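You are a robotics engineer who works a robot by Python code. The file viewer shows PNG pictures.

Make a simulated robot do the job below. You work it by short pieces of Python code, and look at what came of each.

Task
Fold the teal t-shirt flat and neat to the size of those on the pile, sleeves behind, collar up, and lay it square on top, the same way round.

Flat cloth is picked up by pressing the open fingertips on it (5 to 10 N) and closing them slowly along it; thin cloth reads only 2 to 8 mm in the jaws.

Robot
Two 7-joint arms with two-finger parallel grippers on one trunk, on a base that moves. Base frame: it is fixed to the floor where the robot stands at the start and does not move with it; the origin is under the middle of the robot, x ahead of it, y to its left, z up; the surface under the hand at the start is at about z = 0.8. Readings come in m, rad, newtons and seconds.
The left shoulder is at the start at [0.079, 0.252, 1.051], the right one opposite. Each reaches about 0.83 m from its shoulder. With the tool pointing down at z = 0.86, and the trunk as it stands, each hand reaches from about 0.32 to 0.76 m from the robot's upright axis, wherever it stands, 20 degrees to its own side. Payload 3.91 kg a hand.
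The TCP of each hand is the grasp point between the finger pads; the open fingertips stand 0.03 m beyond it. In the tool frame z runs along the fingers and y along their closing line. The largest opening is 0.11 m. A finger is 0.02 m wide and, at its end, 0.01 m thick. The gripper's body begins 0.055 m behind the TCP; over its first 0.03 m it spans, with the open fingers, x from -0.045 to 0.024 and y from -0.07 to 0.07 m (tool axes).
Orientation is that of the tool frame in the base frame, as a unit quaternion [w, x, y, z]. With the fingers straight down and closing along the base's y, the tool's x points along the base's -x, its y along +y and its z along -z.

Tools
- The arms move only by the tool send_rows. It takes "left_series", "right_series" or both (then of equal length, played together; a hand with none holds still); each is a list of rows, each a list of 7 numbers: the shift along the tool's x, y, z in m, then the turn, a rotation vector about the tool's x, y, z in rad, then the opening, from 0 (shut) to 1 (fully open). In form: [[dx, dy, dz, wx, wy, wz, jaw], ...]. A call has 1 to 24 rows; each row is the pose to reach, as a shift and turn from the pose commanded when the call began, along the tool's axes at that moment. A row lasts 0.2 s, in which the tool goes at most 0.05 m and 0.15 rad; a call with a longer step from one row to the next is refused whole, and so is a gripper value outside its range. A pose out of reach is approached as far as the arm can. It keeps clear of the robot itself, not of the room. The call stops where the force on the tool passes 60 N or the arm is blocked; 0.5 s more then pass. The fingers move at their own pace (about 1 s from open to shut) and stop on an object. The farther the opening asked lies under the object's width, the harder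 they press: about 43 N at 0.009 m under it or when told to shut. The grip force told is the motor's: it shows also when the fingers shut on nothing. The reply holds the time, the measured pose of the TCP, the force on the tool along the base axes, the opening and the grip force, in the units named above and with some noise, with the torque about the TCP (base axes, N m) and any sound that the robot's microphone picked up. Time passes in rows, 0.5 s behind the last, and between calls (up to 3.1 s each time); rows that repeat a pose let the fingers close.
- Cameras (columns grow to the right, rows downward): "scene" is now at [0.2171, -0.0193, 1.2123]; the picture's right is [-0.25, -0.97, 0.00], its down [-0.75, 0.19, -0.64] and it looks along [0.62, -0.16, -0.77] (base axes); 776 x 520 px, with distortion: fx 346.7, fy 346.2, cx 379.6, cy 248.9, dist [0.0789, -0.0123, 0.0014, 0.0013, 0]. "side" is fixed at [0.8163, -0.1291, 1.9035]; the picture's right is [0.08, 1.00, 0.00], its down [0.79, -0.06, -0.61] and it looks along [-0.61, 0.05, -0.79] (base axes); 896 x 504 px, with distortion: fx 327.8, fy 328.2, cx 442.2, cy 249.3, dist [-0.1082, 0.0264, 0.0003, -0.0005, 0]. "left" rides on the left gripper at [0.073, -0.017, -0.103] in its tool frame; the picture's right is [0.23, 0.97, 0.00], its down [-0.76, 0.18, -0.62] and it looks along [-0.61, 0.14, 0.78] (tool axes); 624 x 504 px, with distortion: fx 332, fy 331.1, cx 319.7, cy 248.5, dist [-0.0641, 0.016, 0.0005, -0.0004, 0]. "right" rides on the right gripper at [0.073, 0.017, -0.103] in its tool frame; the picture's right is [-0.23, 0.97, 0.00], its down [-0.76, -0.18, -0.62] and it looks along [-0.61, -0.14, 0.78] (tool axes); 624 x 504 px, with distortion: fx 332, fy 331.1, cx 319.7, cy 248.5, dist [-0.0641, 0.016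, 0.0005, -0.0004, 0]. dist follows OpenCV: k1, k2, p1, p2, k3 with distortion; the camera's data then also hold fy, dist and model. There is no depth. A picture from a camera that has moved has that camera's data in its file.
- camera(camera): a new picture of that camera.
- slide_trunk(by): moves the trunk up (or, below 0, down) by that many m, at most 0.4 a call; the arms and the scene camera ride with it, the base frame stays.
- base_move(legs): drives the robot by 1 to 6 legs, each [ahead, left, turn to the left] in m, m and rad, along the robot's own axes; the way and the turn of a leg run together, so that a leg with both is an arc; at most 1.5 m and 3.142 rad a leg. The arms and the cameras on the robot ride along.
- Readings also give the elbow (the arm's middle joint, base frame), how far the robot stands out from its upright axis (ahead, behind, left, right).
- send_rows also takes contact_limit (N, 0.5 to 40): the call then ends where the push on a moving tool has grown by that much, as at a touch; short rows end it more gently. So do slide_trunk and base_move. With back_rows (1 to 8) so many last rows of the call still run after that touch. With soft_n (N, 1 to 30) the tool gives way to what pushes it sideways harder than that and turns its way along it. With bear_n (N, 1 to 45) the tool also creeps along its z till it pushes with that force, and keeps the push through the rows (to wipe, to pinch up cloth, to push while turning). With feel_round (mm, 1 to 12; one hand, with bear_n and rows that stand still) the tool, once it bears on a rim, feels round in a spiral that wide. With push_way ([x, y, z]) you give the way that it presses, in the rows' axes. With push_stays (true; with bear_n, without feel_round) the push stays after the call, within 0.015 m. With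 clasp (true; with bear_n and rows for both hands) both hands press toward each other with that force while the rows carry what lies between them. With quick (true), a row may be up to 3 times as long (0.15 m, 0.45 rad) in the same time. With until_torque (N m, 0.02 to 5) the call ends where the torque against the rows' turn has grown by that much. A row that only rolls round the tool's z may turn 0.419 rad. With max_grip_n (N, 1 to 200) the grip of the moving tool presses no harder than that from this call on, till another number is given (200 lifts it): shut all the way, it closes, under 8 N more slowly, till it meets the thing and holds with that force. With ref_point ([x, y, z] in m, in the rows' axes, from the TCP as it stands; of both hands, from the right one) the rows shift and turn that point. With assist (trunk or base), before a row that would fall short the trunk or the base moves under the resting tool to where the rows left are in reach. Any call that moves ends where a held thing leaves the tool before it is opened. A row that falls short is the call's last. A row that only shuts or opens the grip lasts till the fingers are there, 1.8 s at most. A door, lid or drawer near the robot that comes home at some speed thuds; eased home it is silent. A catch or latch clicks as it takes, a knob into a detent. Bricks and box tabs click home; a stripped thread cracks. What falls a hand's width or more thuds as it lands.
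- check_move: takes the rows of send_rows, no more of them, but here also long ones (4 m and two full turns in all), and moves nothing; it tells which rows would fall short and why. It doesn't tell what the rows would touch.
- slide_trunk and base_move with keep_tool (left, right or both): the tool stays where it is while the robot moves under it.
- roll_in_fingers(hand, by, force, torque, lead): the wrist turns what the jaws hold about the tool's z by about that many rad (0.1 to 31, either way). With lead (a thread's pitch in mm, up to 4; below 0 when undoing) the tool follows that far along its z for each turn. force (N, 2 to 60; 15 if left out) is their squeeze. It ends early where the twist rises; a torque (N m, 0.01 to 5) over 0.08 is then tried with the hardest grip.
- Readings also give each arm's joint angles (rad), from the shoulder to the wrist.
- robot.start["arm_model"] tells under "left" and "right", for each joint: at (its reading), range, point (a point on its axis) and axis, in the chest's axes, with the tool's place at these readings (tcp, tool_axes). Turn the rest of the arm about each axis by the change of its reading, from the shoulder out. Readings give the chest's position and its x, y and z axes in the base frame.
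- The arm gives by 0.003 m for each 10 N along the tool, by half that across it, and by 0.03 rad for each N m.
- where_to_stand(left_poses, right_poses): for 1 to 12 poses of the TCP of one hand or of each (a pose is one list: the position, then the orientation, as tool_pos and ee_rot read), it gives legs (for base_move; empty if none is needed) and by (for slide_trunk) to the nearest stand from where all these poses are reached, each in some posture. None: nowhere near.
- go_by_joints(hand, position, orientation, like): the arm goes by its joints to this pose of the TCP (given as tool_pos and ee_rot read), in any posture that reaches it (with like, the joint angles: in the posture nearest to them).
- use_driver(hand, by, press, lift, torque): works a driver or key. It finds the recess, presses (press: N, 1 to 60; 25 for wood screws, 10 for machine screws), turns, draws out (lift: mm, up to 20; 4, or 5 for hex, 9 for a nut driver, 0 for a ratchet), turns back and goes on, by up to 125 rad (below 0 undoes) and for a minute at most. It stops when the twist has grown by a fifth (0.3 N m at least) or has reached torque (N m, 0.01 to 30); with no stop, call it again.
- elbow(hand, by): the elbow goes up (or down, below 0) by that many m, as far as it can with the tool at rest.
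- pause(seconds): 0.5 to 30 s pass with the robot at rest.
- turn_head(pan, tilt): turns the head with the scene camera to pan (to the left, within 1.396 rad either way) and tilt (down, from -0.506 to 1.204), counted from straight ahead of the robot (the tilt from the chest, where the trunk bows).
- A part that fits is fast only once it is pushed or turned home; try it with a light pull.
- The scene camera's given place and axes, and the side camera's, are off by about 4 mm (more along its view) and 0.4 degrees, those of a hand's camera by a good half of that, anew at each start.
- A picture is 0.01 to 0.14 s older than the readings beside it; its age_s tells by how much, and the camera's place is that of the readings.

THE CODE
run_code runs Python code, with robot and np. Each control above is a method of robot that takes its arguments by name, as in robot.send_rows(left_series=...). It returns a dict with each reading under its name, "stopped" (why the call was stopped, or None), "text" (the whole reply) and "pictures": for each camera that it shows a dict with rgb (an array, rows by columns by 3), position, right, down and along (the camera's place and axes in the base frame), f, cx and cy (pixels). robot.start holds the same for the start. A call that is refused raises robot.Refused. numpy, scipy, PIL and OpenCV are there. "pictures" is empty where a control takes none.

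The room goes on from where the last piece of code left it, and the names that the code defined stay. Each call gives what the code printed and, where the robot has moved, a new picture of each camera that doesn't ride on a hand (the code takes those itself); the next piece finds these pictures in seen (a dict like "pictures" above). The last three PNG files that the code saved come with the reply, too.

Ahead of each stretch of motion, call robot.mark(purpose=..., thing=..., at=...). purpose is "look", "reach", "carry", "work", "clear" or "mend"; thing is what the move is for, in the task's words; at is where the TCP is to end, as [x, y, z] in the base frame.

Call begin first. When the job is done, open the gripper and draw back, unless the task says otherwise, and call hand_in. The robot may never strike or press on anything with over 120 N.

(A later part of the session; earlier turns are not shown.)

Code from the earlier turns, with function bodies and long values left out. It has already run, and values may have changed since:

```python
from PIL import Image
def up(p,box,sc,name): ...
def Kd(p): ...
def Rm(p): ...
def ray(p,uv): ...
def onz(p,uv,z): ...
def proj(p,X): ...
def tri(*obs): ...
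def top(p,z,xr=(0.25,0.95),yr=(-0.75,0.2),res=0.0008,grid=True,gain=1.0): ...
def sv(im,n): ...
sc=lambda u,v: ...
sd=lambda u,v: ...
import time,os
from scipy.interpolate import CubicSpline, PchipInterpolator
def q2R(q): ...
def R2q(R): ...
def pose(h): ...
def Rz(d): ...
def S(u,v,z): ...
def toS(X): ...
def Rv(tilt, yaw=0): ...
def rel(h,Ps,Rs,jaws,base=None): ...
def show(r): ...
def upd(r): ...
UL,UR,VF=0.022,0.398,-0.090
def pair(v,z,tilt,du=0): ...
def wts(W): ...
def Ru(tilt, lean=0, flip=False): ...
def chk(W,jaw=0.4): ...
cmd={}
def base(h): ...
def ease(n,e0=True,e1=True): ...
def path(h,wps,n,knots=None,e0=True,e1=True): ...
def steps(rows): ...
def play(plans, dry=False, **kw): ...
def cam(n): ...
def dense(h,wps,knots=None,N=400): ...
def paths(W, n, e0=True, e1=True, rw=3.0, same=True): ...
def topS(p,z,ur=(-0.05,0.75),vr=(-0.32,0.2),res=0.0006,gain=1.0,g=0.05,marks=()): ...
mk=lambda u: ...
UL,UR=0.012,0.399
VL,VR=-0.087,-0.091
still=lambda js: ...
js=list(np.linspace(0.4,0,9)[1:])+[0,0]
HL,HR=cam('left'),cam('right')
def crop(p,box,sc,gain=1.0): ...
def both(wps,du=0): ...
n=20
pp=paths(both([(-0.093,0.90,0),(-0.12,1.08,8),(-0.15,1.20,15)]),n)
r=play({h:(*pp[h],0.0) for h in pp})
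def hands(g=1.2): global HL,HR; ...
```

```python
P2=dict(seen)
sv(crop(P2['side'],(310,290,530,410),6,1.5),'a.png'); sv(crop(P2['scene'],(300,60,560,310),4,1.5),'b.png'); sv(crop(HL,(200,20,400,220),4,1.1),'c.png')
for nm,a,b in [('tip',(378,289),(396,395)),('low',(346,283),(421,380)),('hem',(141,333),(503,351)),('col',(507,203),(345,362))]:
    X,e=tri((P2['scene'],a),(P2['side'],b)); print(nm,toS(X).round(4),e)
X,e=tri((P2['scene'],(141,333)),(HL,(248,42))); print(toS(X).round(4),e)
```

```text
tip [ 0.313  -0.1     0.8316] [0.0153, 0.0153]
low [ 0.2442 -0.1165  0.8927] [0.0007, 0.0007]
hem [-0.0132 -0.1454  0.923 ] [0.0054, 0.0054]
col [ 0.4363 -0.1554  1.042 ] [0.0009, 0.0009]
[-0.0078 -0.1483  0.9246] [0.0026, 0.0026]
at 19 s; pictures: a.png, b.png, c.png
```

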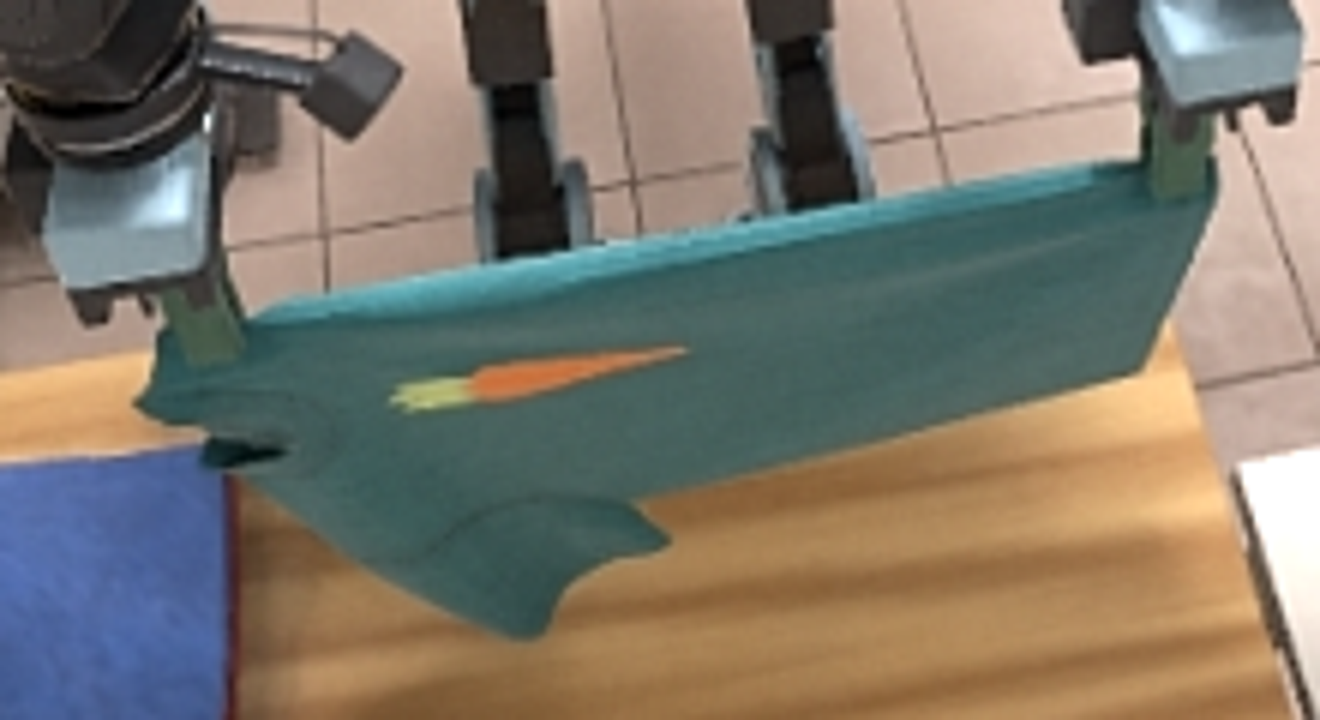

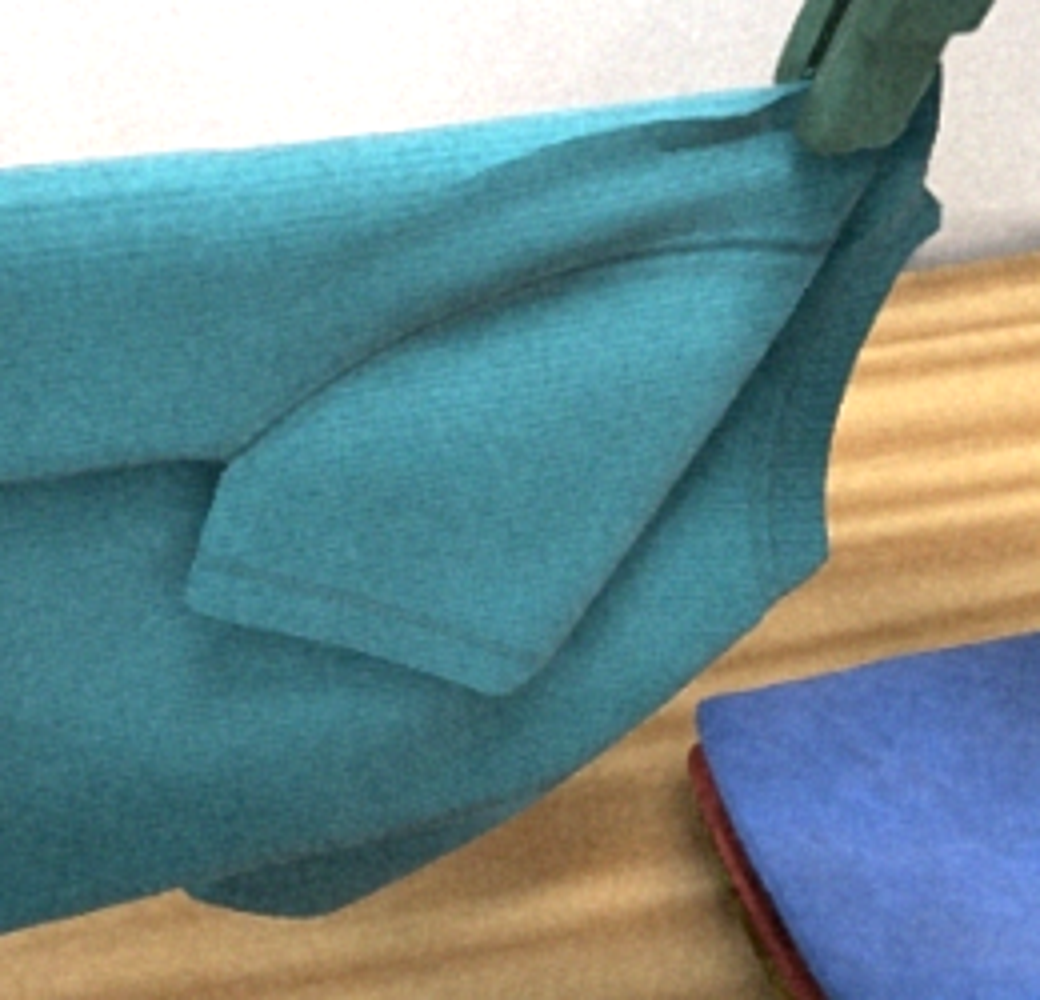

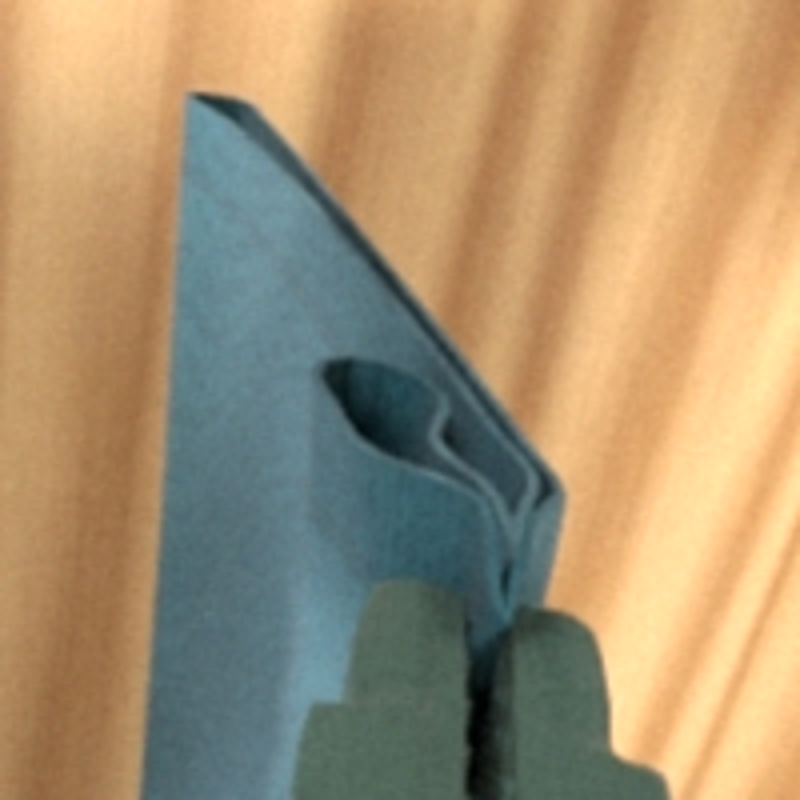

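```python
from PIL import ImageDraw
def sim2d(pathf,T,La,Lb,Lg=0.016,mu=0.5,mucc=0.5,ds=0.006,snaps=10,curl=0):
    # two chains from the fingertips: a (panel, far side), b (near flap); unit mass per node
    g=9.81; na=int(round(La/ds))+2; nb=int(round(Lb/ds))+2; N=na+nb; th=0.004
    v0,z0,t0=pathf(0)
    X=np.zeros((N,2)); X[:na]=np.c_[np.full(na,v0+th/2),z0-ds*(np.arange(na)-1)]; X[na:]=np.c_[np.full(nb,v0-th/2),z0-ds*(np.arange(nb)-1)]
    V=np.zeros_like(X); dt=2.5e-4; ks=6e6; kb=g*Lg**3/ds**4; kc=1.5e6
    E=np.r_[np.arange(na-1),na+np.arange(nb-1)]; Bn=np.r_[np.arange(1,na-1),na+np.arange(1,nb-1)]
    out=[]; ns=int(T/dt); idx=np.arange(N); I=J=np.zeros(0,int)
    far=(np.abs(idx[:,None]-E[None,:]-0.5)>2)|((idx[:,None]<na)!=(E[None,:]<na))
    for s in range(ns+1):
        if s%20==0:
            v,z,t=pathf(s*dt/T); v2,z2,t2=pathf(min(1,(s+20)*dt/T))
            def fix(v,z,t):
                d=np.array([np.sin(t),-np.cos(t)]); nn=np.array([np.cos(t),np.sin(t)]); p=np.array([v,z])
                return np.array([p+nn*th/2-d*ds,p+nn*th/2,p-nn*th/2-d*ds,p-nn*th/2])
            F0=fix(v,z,t); FV=(fix(v2,z2,t2)-F0)/(20*dt); X[[0,1,na,na+1]]=F0
            M=(X[E]+X[E+1])/2; I,J=np.nonzero((((X[:,None]-M[None])**2).sum(2)<0.009**2)&far); J=E[J]
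        F=np.zeros_like(X); F[:,1]-=g
        d=X[E+1]-X[E]; l=np.hypot(d[:,0],d[:,1]); f=(ks*(l-ds)/l+150*((V[E+1]-V[E])*d).sum(1)/l/l)[:,None]*d; F[E]+=f; F[E+1]-=f
        c=kb*(X[Bn-1]-2*X[Bn]+X[Bn+1])+8*(V[Bn-1]-2*V[Bn]+V[Bn+1]); F[Bn-1]-=c; F[Bn]+=2*c; F[Bn+1]-=c
        if len(I):
            d=X[J+1]-X[J]; w=np.clip(((X[I]-X[J])*d).sum(1)/(d*d).sum(1),0,1)[:,None]; r=X[I]-X[J]-w*d; l=np.hypot(r[:,0],r[:,1])+1e-9
            fn=np.maximum(th-l,0)*kc*0.1; nn=r/l[:,None]; tt=np.c_[-nn[:,1],nn[:,0]]
            vt=((V[I]-V[J]*(1-w)-V[J+1]*w)*tt).sum(1); f=fn[:,None]*nn-np.clip(vt*600,-mucc*fn,mucc*fn)[:,None]*tt
            np.add.at(F,I,f); np.add.at(F,J,-f*(1-w)); np.add.at(F,J+1,-f*w)
        V+=dt*(F-3*V)
        pen=np.maximum(0,(th/2-X[:,1])/dt-V[:,1]); V[:,1]+=pen; V[:,0]-=np.clip(V[:,0],-mu*pen,mu*pen)
        V[[0,1,na,na+1]]=FV; X+=dt*V
        if s%(ns//snaps)==0: out.append((X[:na].copy(),X[na:].copy()))
    return out
def draw2d(outs,name):
    Wd,Hh=760,260; im=Image.new('RGB',(Wd*2,Hh*((len(outs)+1)//2)),'white'); D=ImageDraw.Draw(im)
    for k,(lab,o) in enumerate(outs):
        ox,oy=(k%2)*Wd,(k//2)*Hh; tf=lambda P:[(ox+(x+0.27)*1700,oy+Hh-8-z*1700) for x,z in P if z<0.145]
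        for x in np.arange(-0.25,0.16,0.05): D.text((ox+(x+0.27)*1700,oy+Hh-10),'|%.2f'%x,fill='black')
        for i,(a,b) in enumerate(o):
            w=3 if i==len(o)-1 else 1
            if len(tf(a))>1: D.line(tf(a),fill=(0,0,255) if w==3 else (150,150,255),width=w)
            if len(tf(b))>1: D.line(tf(b),fill=(255,0,0) if w==3 else (255,150,150),width=w)
        D.text((ox+5,oy+5),lab+' width %.3f flap %.3f'%(o[-1][0][:,0].max()-o[-1][0][0,0]+0.008,o[-1][0][:,0].max()-o[-1][0][-1,0]),fill='black')
    im.save(name)
def mkpath(wp):
    wp=np.array(wp,float); d=np.r_[0,np.cumsum(np.linalg.norm(np.diff(wp[:,:2],axis=0),axis=1))]; f=PchipInterpolator(d/d[-1],wp)
    def g(s):
        q=f(s); return q[0],q[1],np.radians(q[2])
    return g
t0=time.time()
pA=mkpath([(-0.10,0.25,10),(-0.07,0.235,10),(0.04,0.17,10),(-0.03,0.10,25),(-0.128,0.012,42)])
pB=mkpath([(-0.10,0.25,10),(-0.07,0.235,10),(0.07,0.12,10),(-0.03,0.075,30),(-0.128,0.012,42)])
outs=[('A',sim2d(pA,4,0.24,0.06,snaps=12)),('B',sim2d(pB,4,0.24,0.06,snaps=12))]
draw2d(outs,'a.png'); print(time.time()-t0)
```

```text
5.265468597412109
at 19 s; pictures: a.png
```

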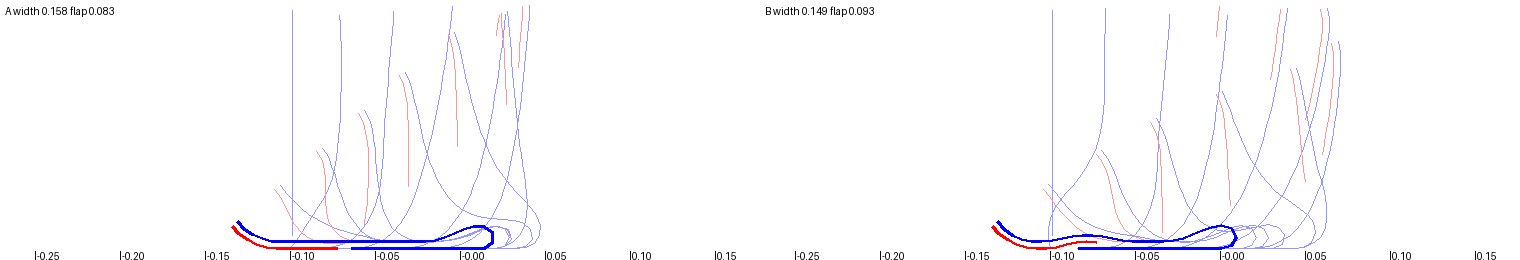

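```python
def run(wp,lab,cases,T=6):
    o=[]
    for La,Lb,Lg,mu,mc in cases:
        o.append(('%s La%.2f Lg%.3f mu%.1f/%.1f'%(lab,La,Lg,mu,mc),sim2d(mkpath(wp),T,La,Lb,Lg,mu,mc,snaps=16)))
    return o
cases=[(La,Lb,Lg,mu,mc) for Lg,mu,mc in[(0.010,0.5,0.5),(0.016,0.4,0.8),(0.012,0.8,0.4)] for La,Lb in[(0.244,0.06),(0.336,0.152)]]
wA=[(-0.20,0.34,10),(-0.10,0.295,10),(-0.03,0.235,10),(0.06,0.155,10),(-0.02,0.085,25),(-0.135,0.012,42)]
t0=time.time()
draw2d(run(wA,'A',cases),'a.png'); print(time.time()-t0)
```

```text
26.0004563331604
at 19 s; pictures: a.png
```

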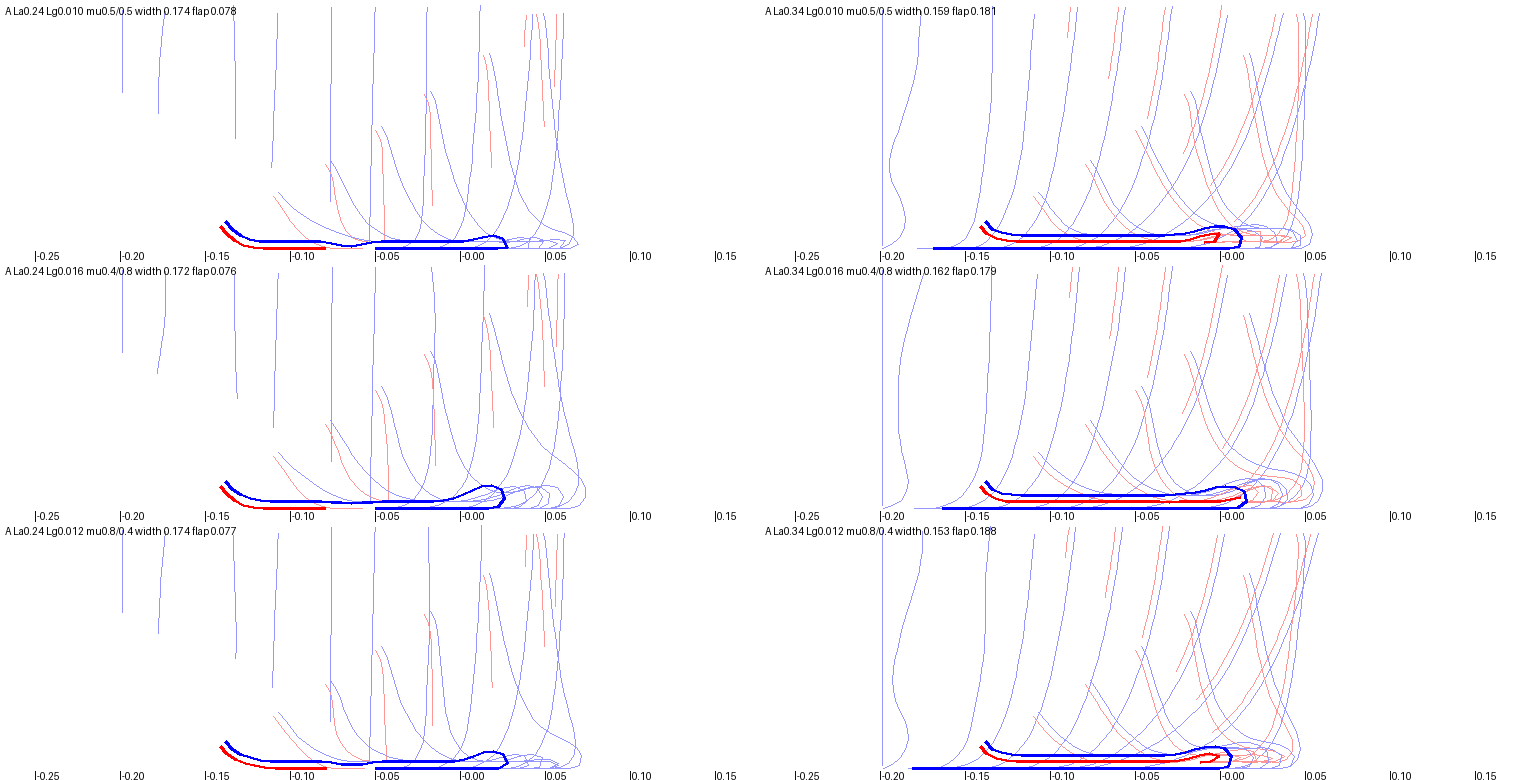

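```python
ZT=0.801
def tipw(v,hh,t): return (v-0.03*np.sin(np.radians(t)),ZT+hh+0.03*np.cos(np.radians(t)),t)
def chkW(W):
    a={h+'_series':rel(h,[w[0] for w in W[h]],[w[1] for w in W[h]],0.0,base(h)) for h in W}; print(robot.check_move(**a)['text'])
DU=-0.006
chkW(both([tipw(-0.22,0.342,15),tipw(-0.10,0.30,12),tipw(0.0,0.23,12),tipw(0.075,0.16,12),tipw(-0.02,0.08,25),tipw(-0.125,0.012,42)],DU))
pp=paths(both([tipw(-0.22,0.342,15)],DU),9)
robot.mark(purpose="work",thing="teal t-shirt",at=[float(x) for x in S(UR,0.07,0.99)])
r=play({h:(*pp[h],0.0) for h in pp})
if r:
    hands(1.0); ps=cam('side'); sv(crop(ps,(310,290,530,410),6,1.5),'b.png')
```

```text
every row is in reach
{'left_series': (np.float64(0.0121), np.float64(0.0)), 'right_series': (np.float64(0.0121), np.float64(0.0))}
stopped: None
left [0.3957, 0.0522, 1.1693] [0.083, 0.661, 0.739, 0.099] F [0.0, -0.5, -0.4] open 0.0032 grip 42.8 q [2.47, 0.846, -1.332, 2.234, 1.916, -1.799, -0.122] elb [0.273, 0.331, 1.263]
right [0.4318, -0.3329, 1.1688] [0.085, 0.664, 0.736, 0.096] F [-0.2, 0.8, -0.4] open 0.0029 grip 42.8 q [2.672, 0.881, -1.555, 2.25, -1.168, 1.658, -0.18] elb [0.3451, -0.639, 1.294]
at 22 s; pictures: scene, side, a.png, b.png
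```

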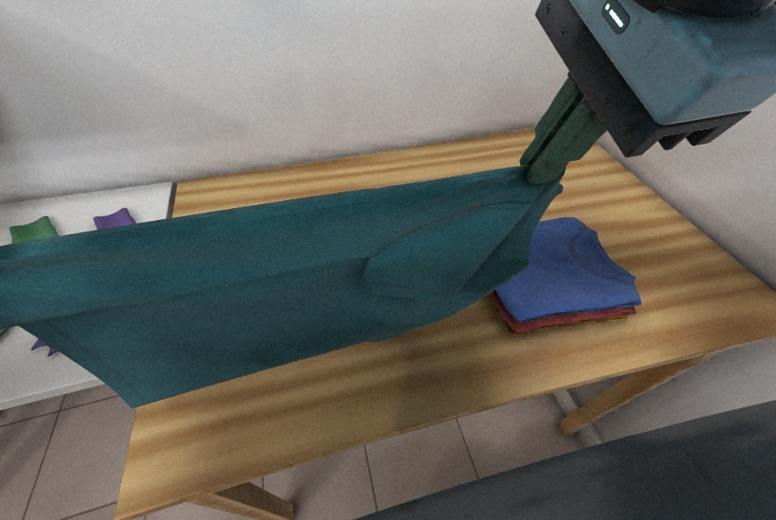

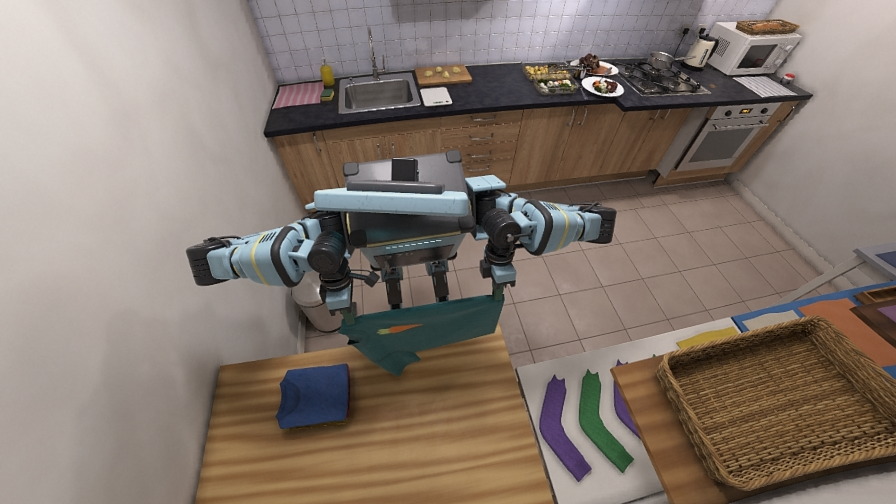

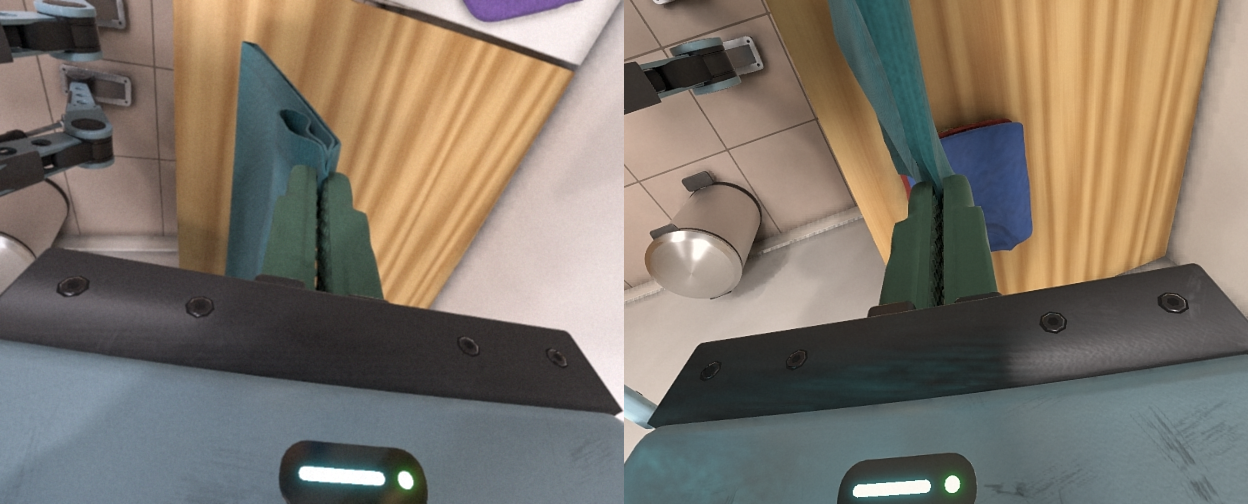

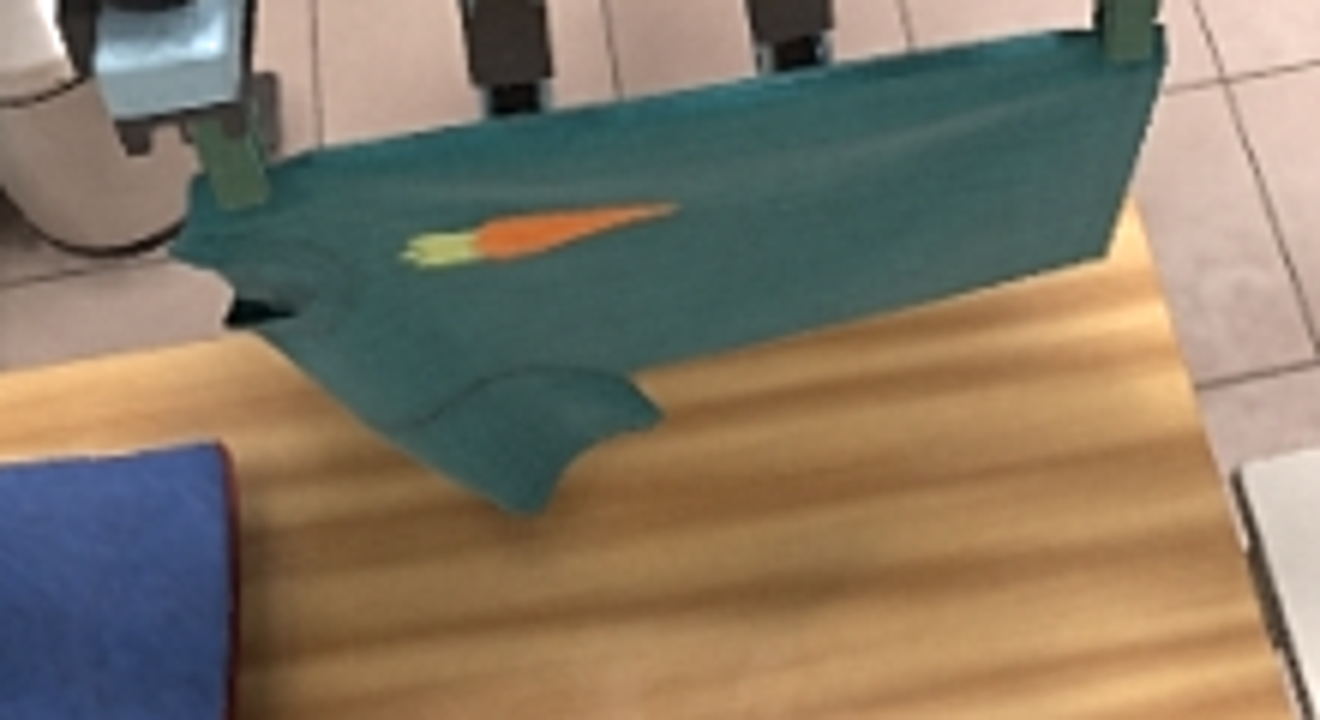

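```python
pp=paths(both([tipw(-0.19,0.323,15),tipw(-0.115,0.300,13),tipw(-0.085,0.275,12)],DU),11)
r=play({h:(*pp[h],0.0) for h in pp})
if r:
    ps=cam('side'); pc=cam('scene'); sv(crop(ps,(310,310,530,430),6,1.5),'b.png'); sv(crop(pc,(100,130,540,400),3,1.5),'c.png')
```

```text
{'left_series': (np.float64(0.0186), np.float64(0.01)), 'right_series': (np.float64(0.0186), np.float64(0.01))}
stopped: None
left [0.5309, 0.0676, 1.1015] [0.067, 0.664, 0.741, 0.079] F [0.0, -0.8, -0.2] open 0.0032 grip 43.5 q [2.29, 0.742, -1.499, 1.857, 1.648, -1.674, -0.445] elb [0.316, 0.308, 1.2231]
right [0.5679, -0.3186, 1.1013] [0.069, 0.666, 0.738, 0.08] F [-0.2, 0.7, -0.3] open 0.0029 grip 43.8 q [2.436, 0.752, -1.682, 1.876, -1.415, 1.552, -0.454] elb [0.3979, -0.6009, 1.253]
at 26 s; pictures: scene, side, b.png, c.png
```

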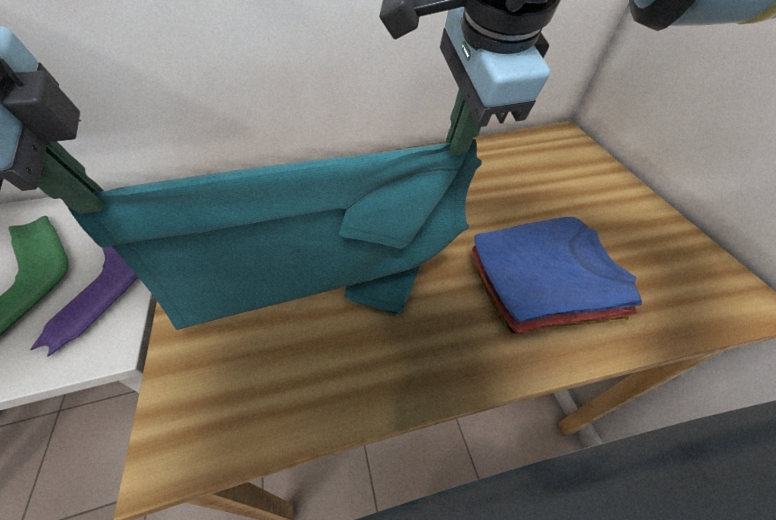

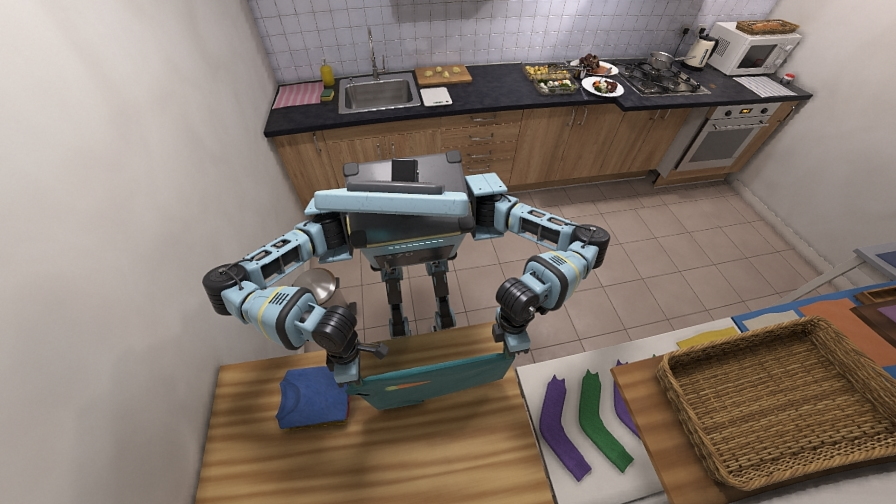

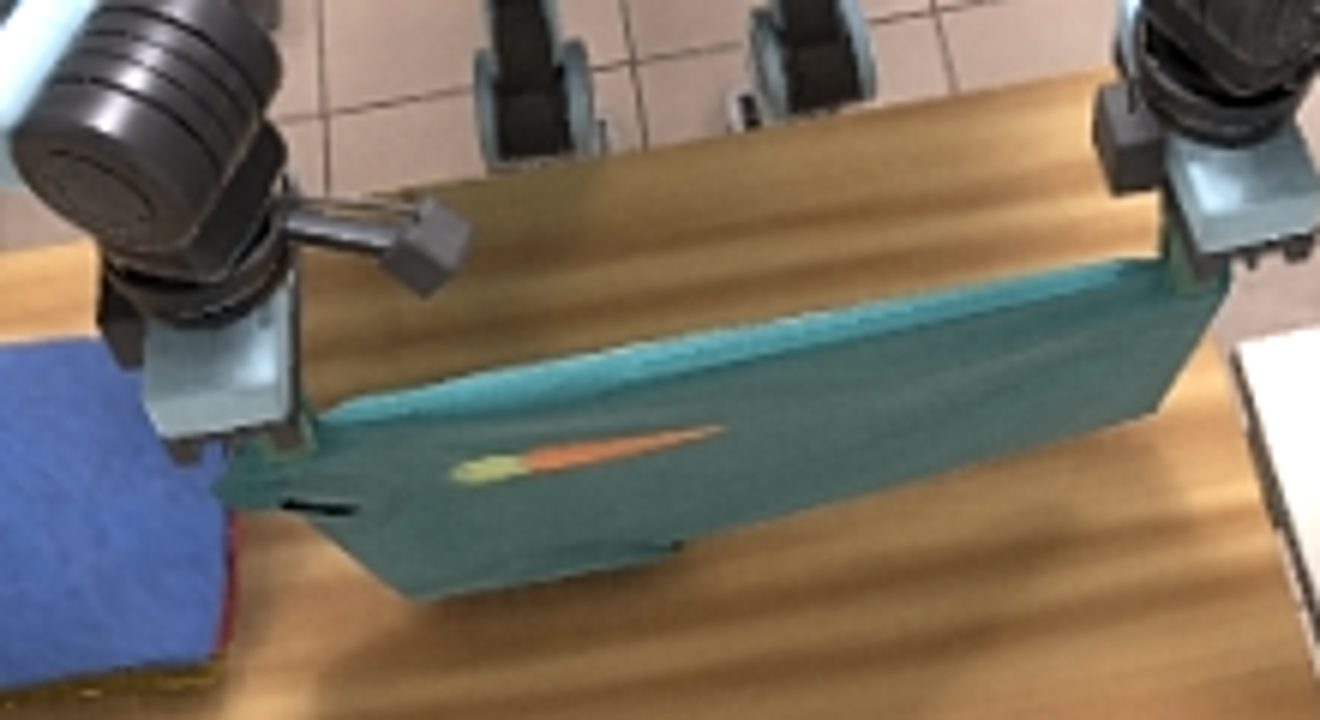

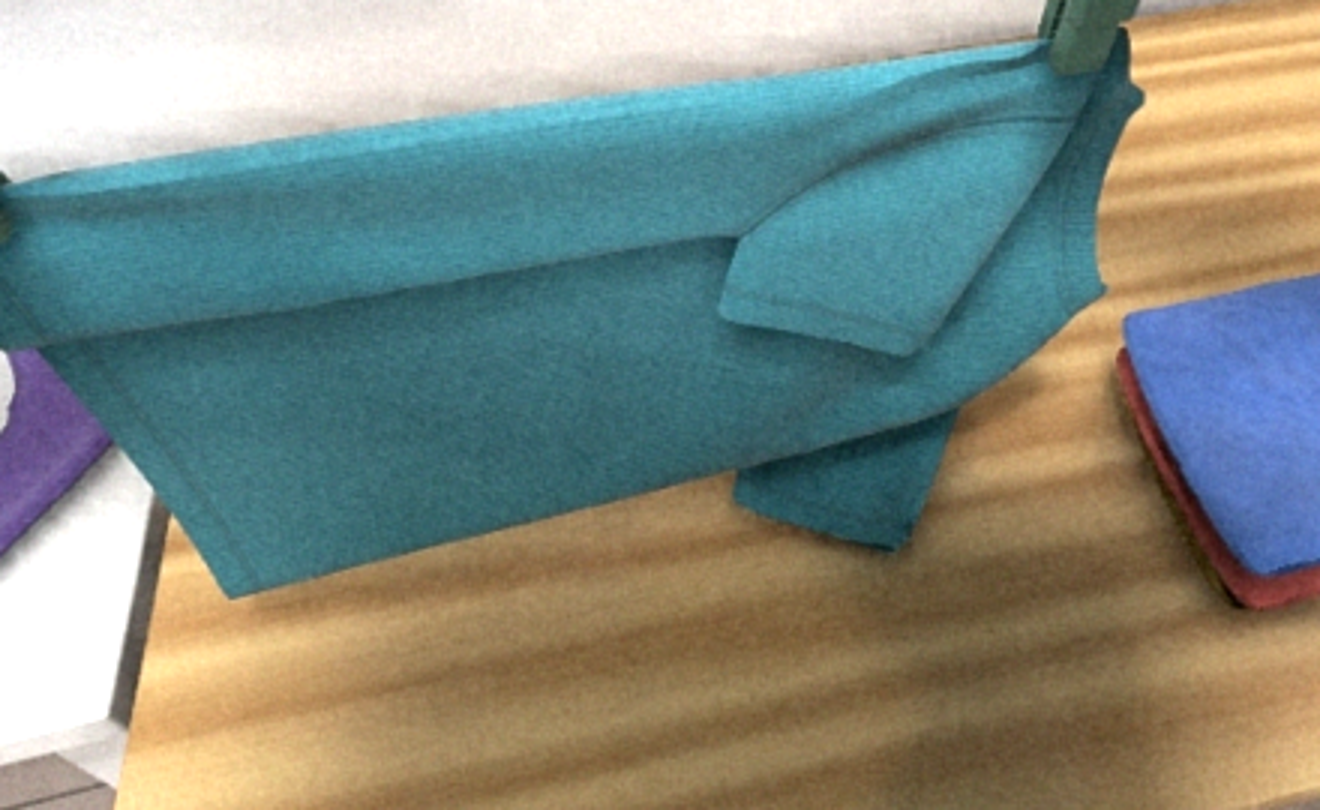

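```python
for nm,a in[('tip',(398,313)),('low',(345,296))]: print(nm,toS(onz(pc,a,0.805)).round(4))
print('hem',toS(tri((pc,(177,329)),(ps,(502.5,378.5)))[0]).round(4))
for z in(0.81,0.83): print('bulge',toS(onz(ps,(379,410),z)).round(4),toS(onz(ps,(423,401),z)).round(4))
```

```text
tip [ 0.3223 -0.1374  0.805 ]
low [ 0.2432 -0.083   0.805 ]
hem [-0.0137 -0.0896  0.8282]
bulge [ 0.3879 -0.0707  0.81  ] [ 0.2481 -0.0738  0.81  ]
bulge [ 0.385  -0.0662  0.83  ] [ 0.2478 -0.0692  0.83  ]
at 26 s; pictures: none, as the robot has not moved
```

```python
pp=paths(both([tipw(-0.03,0.263,12),tipw(0.005,0.240,12),tipw(0.088,0.166,14)],DU),14)
r=play({h:(*pp[h],0.0) for h in pp})
if r:
    ps=cam('side'); pc=cam('scene'); sv(crop(pc,(140,130,500,360),4,1.5),'b.png'); sv(topS(pc,0.804,(-0.08,0.52),(-0.2,0.2),0.0005,1.4,0.02),'c.png'); hands()
```

```text
{'left_series': (np.float64(0.0198), np.float64(0.007)), 'right_series': (np.float64(0.0198), np.float64(0.007))}
stopped: None
left [0.7018, 0.0873, 0.992] [0.078, 0.663, 0.739, 0.09] F [-0.1, -0.5, -0.3] open 0.0032 grip 42.7 q [2.066, 0.436, -1.587, 1.119, 1.456, -1.415, -0.873] elb [0.3831, 0.225, 1.1669]
right [0.7381, -0.3008, 0.9919] [0.078, 0.666, 0.736, 0.09] F [-0.3, 0.8, -0.1] open 0.0029 grip 42.8 q [2.161, 0.44, -1.768, 1.147, -1.546, 1.319, -0.855] elb [0.457, -0.5039, 1.1907]
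at 30 s; pictures: scene, side, b.png, c.png, a.png
```

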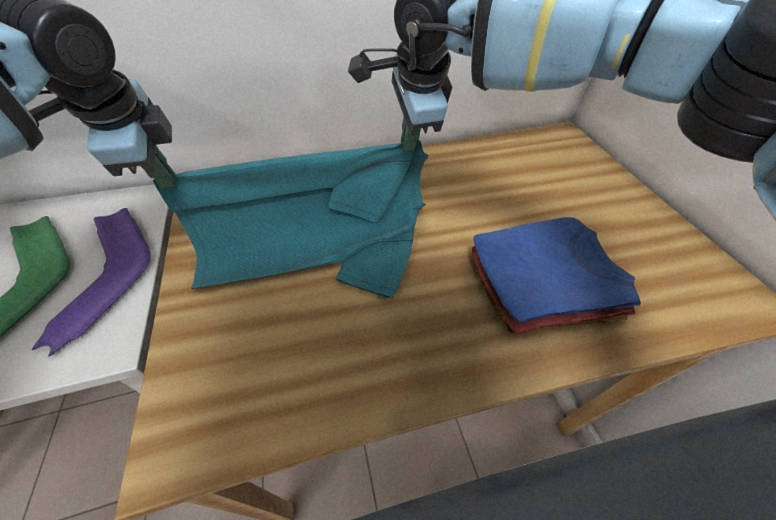

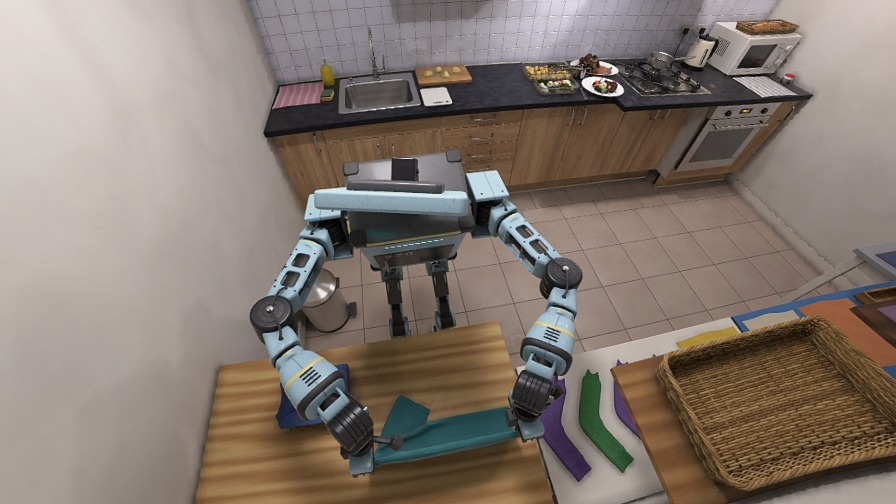

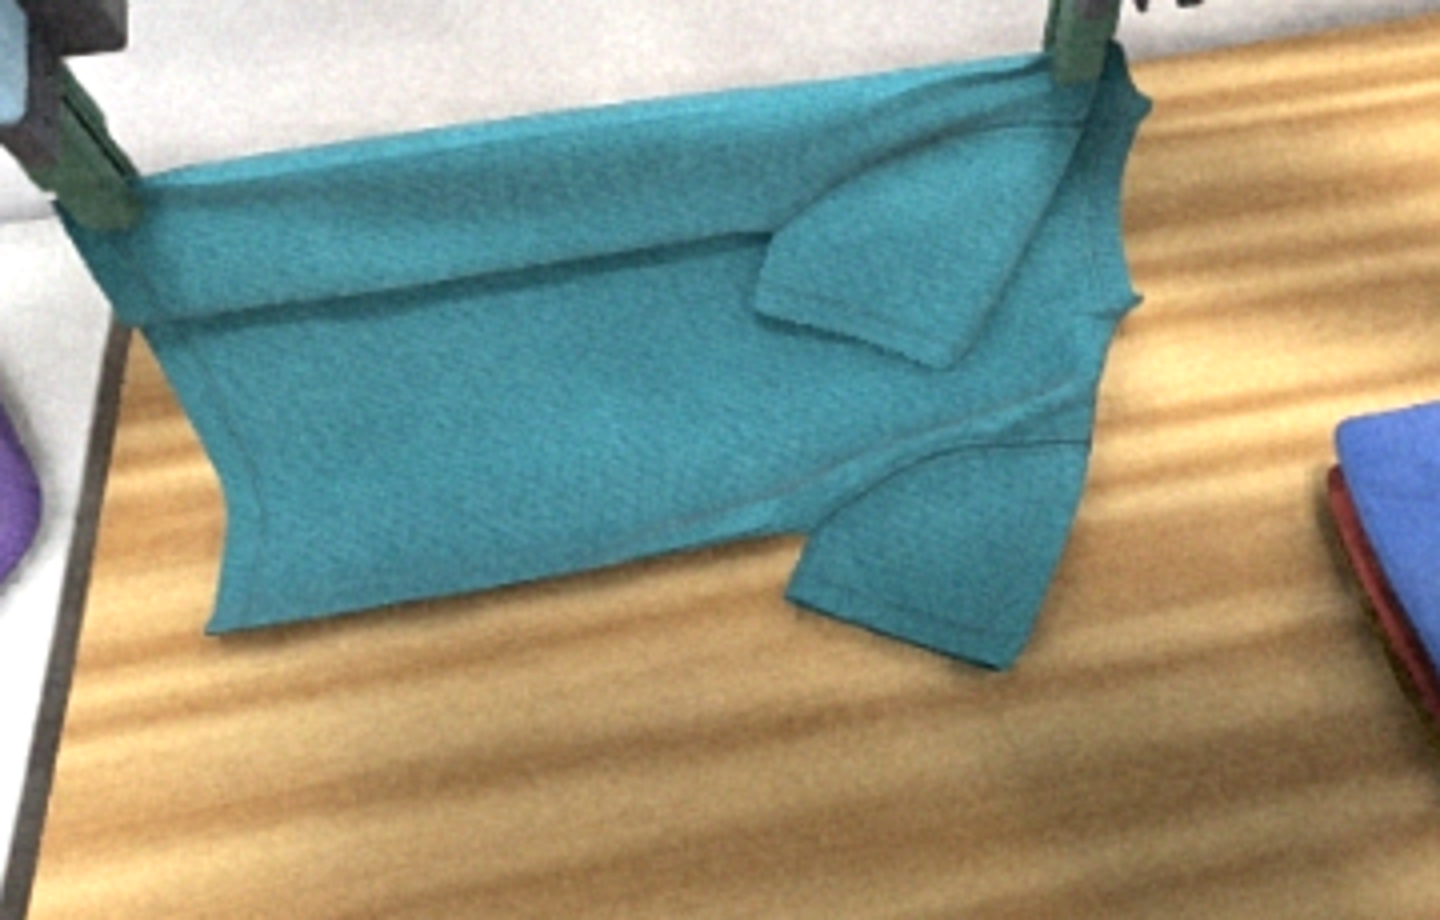

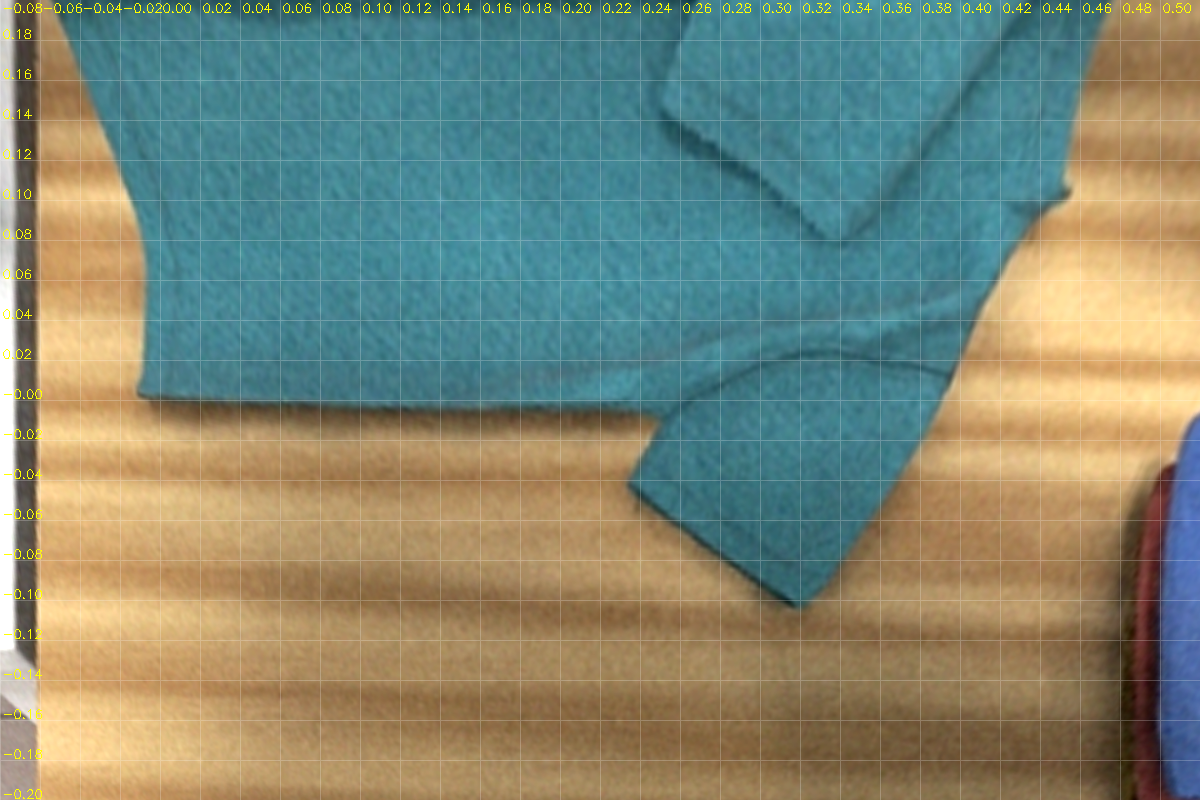

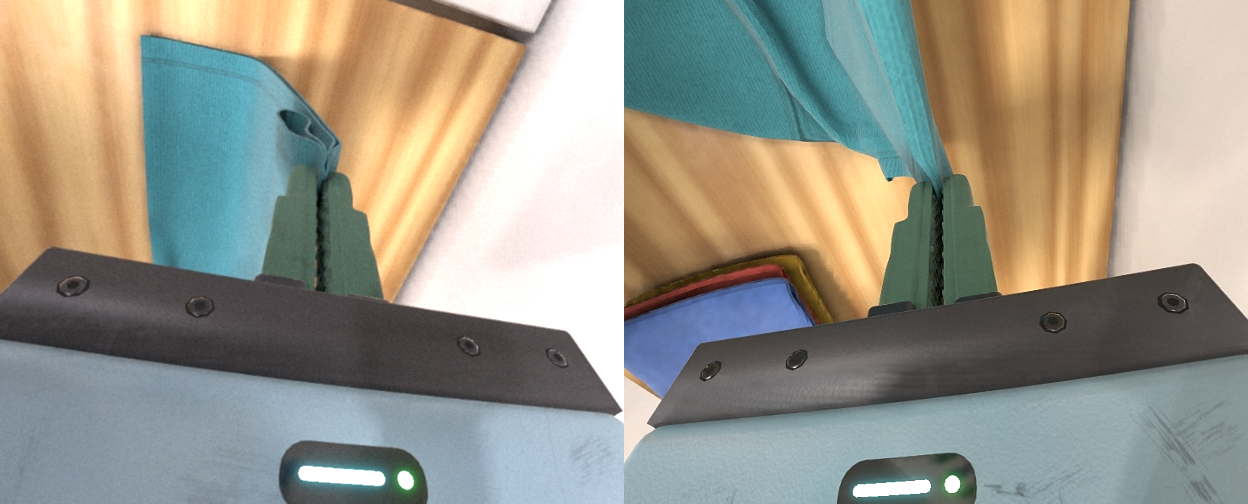

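```python
ph1=[(-0.13,0.34,10),(-0.09,0.32,10),(-0.03,0.268,10),(0.005,0.240,10),(0.088,0.166,14)]
cases=[(La,Lb,Lg,mu,mc) for Lg,mu,mc in[(0.012,0.3,0.7),(0.02,0.3,0.7),(0.015,0.6,0.4)] for La,Lb in[(0.244,0.06),(0.336,0.152)]]
draw2d(run(ph1+[(0.04,0.125,20),(-0.015,0.068,32),(-0.087,0.012,42)],'diag',cases,T=5),'a.png')
draw2d(run(ph1+[(0.05,0.11,25),(-0.005,0.055,40),(-0.087,0.012,42)],'low',cases,T=5),'b.png')
```

```text
at 30 s; pictures: a.png, b.png
```

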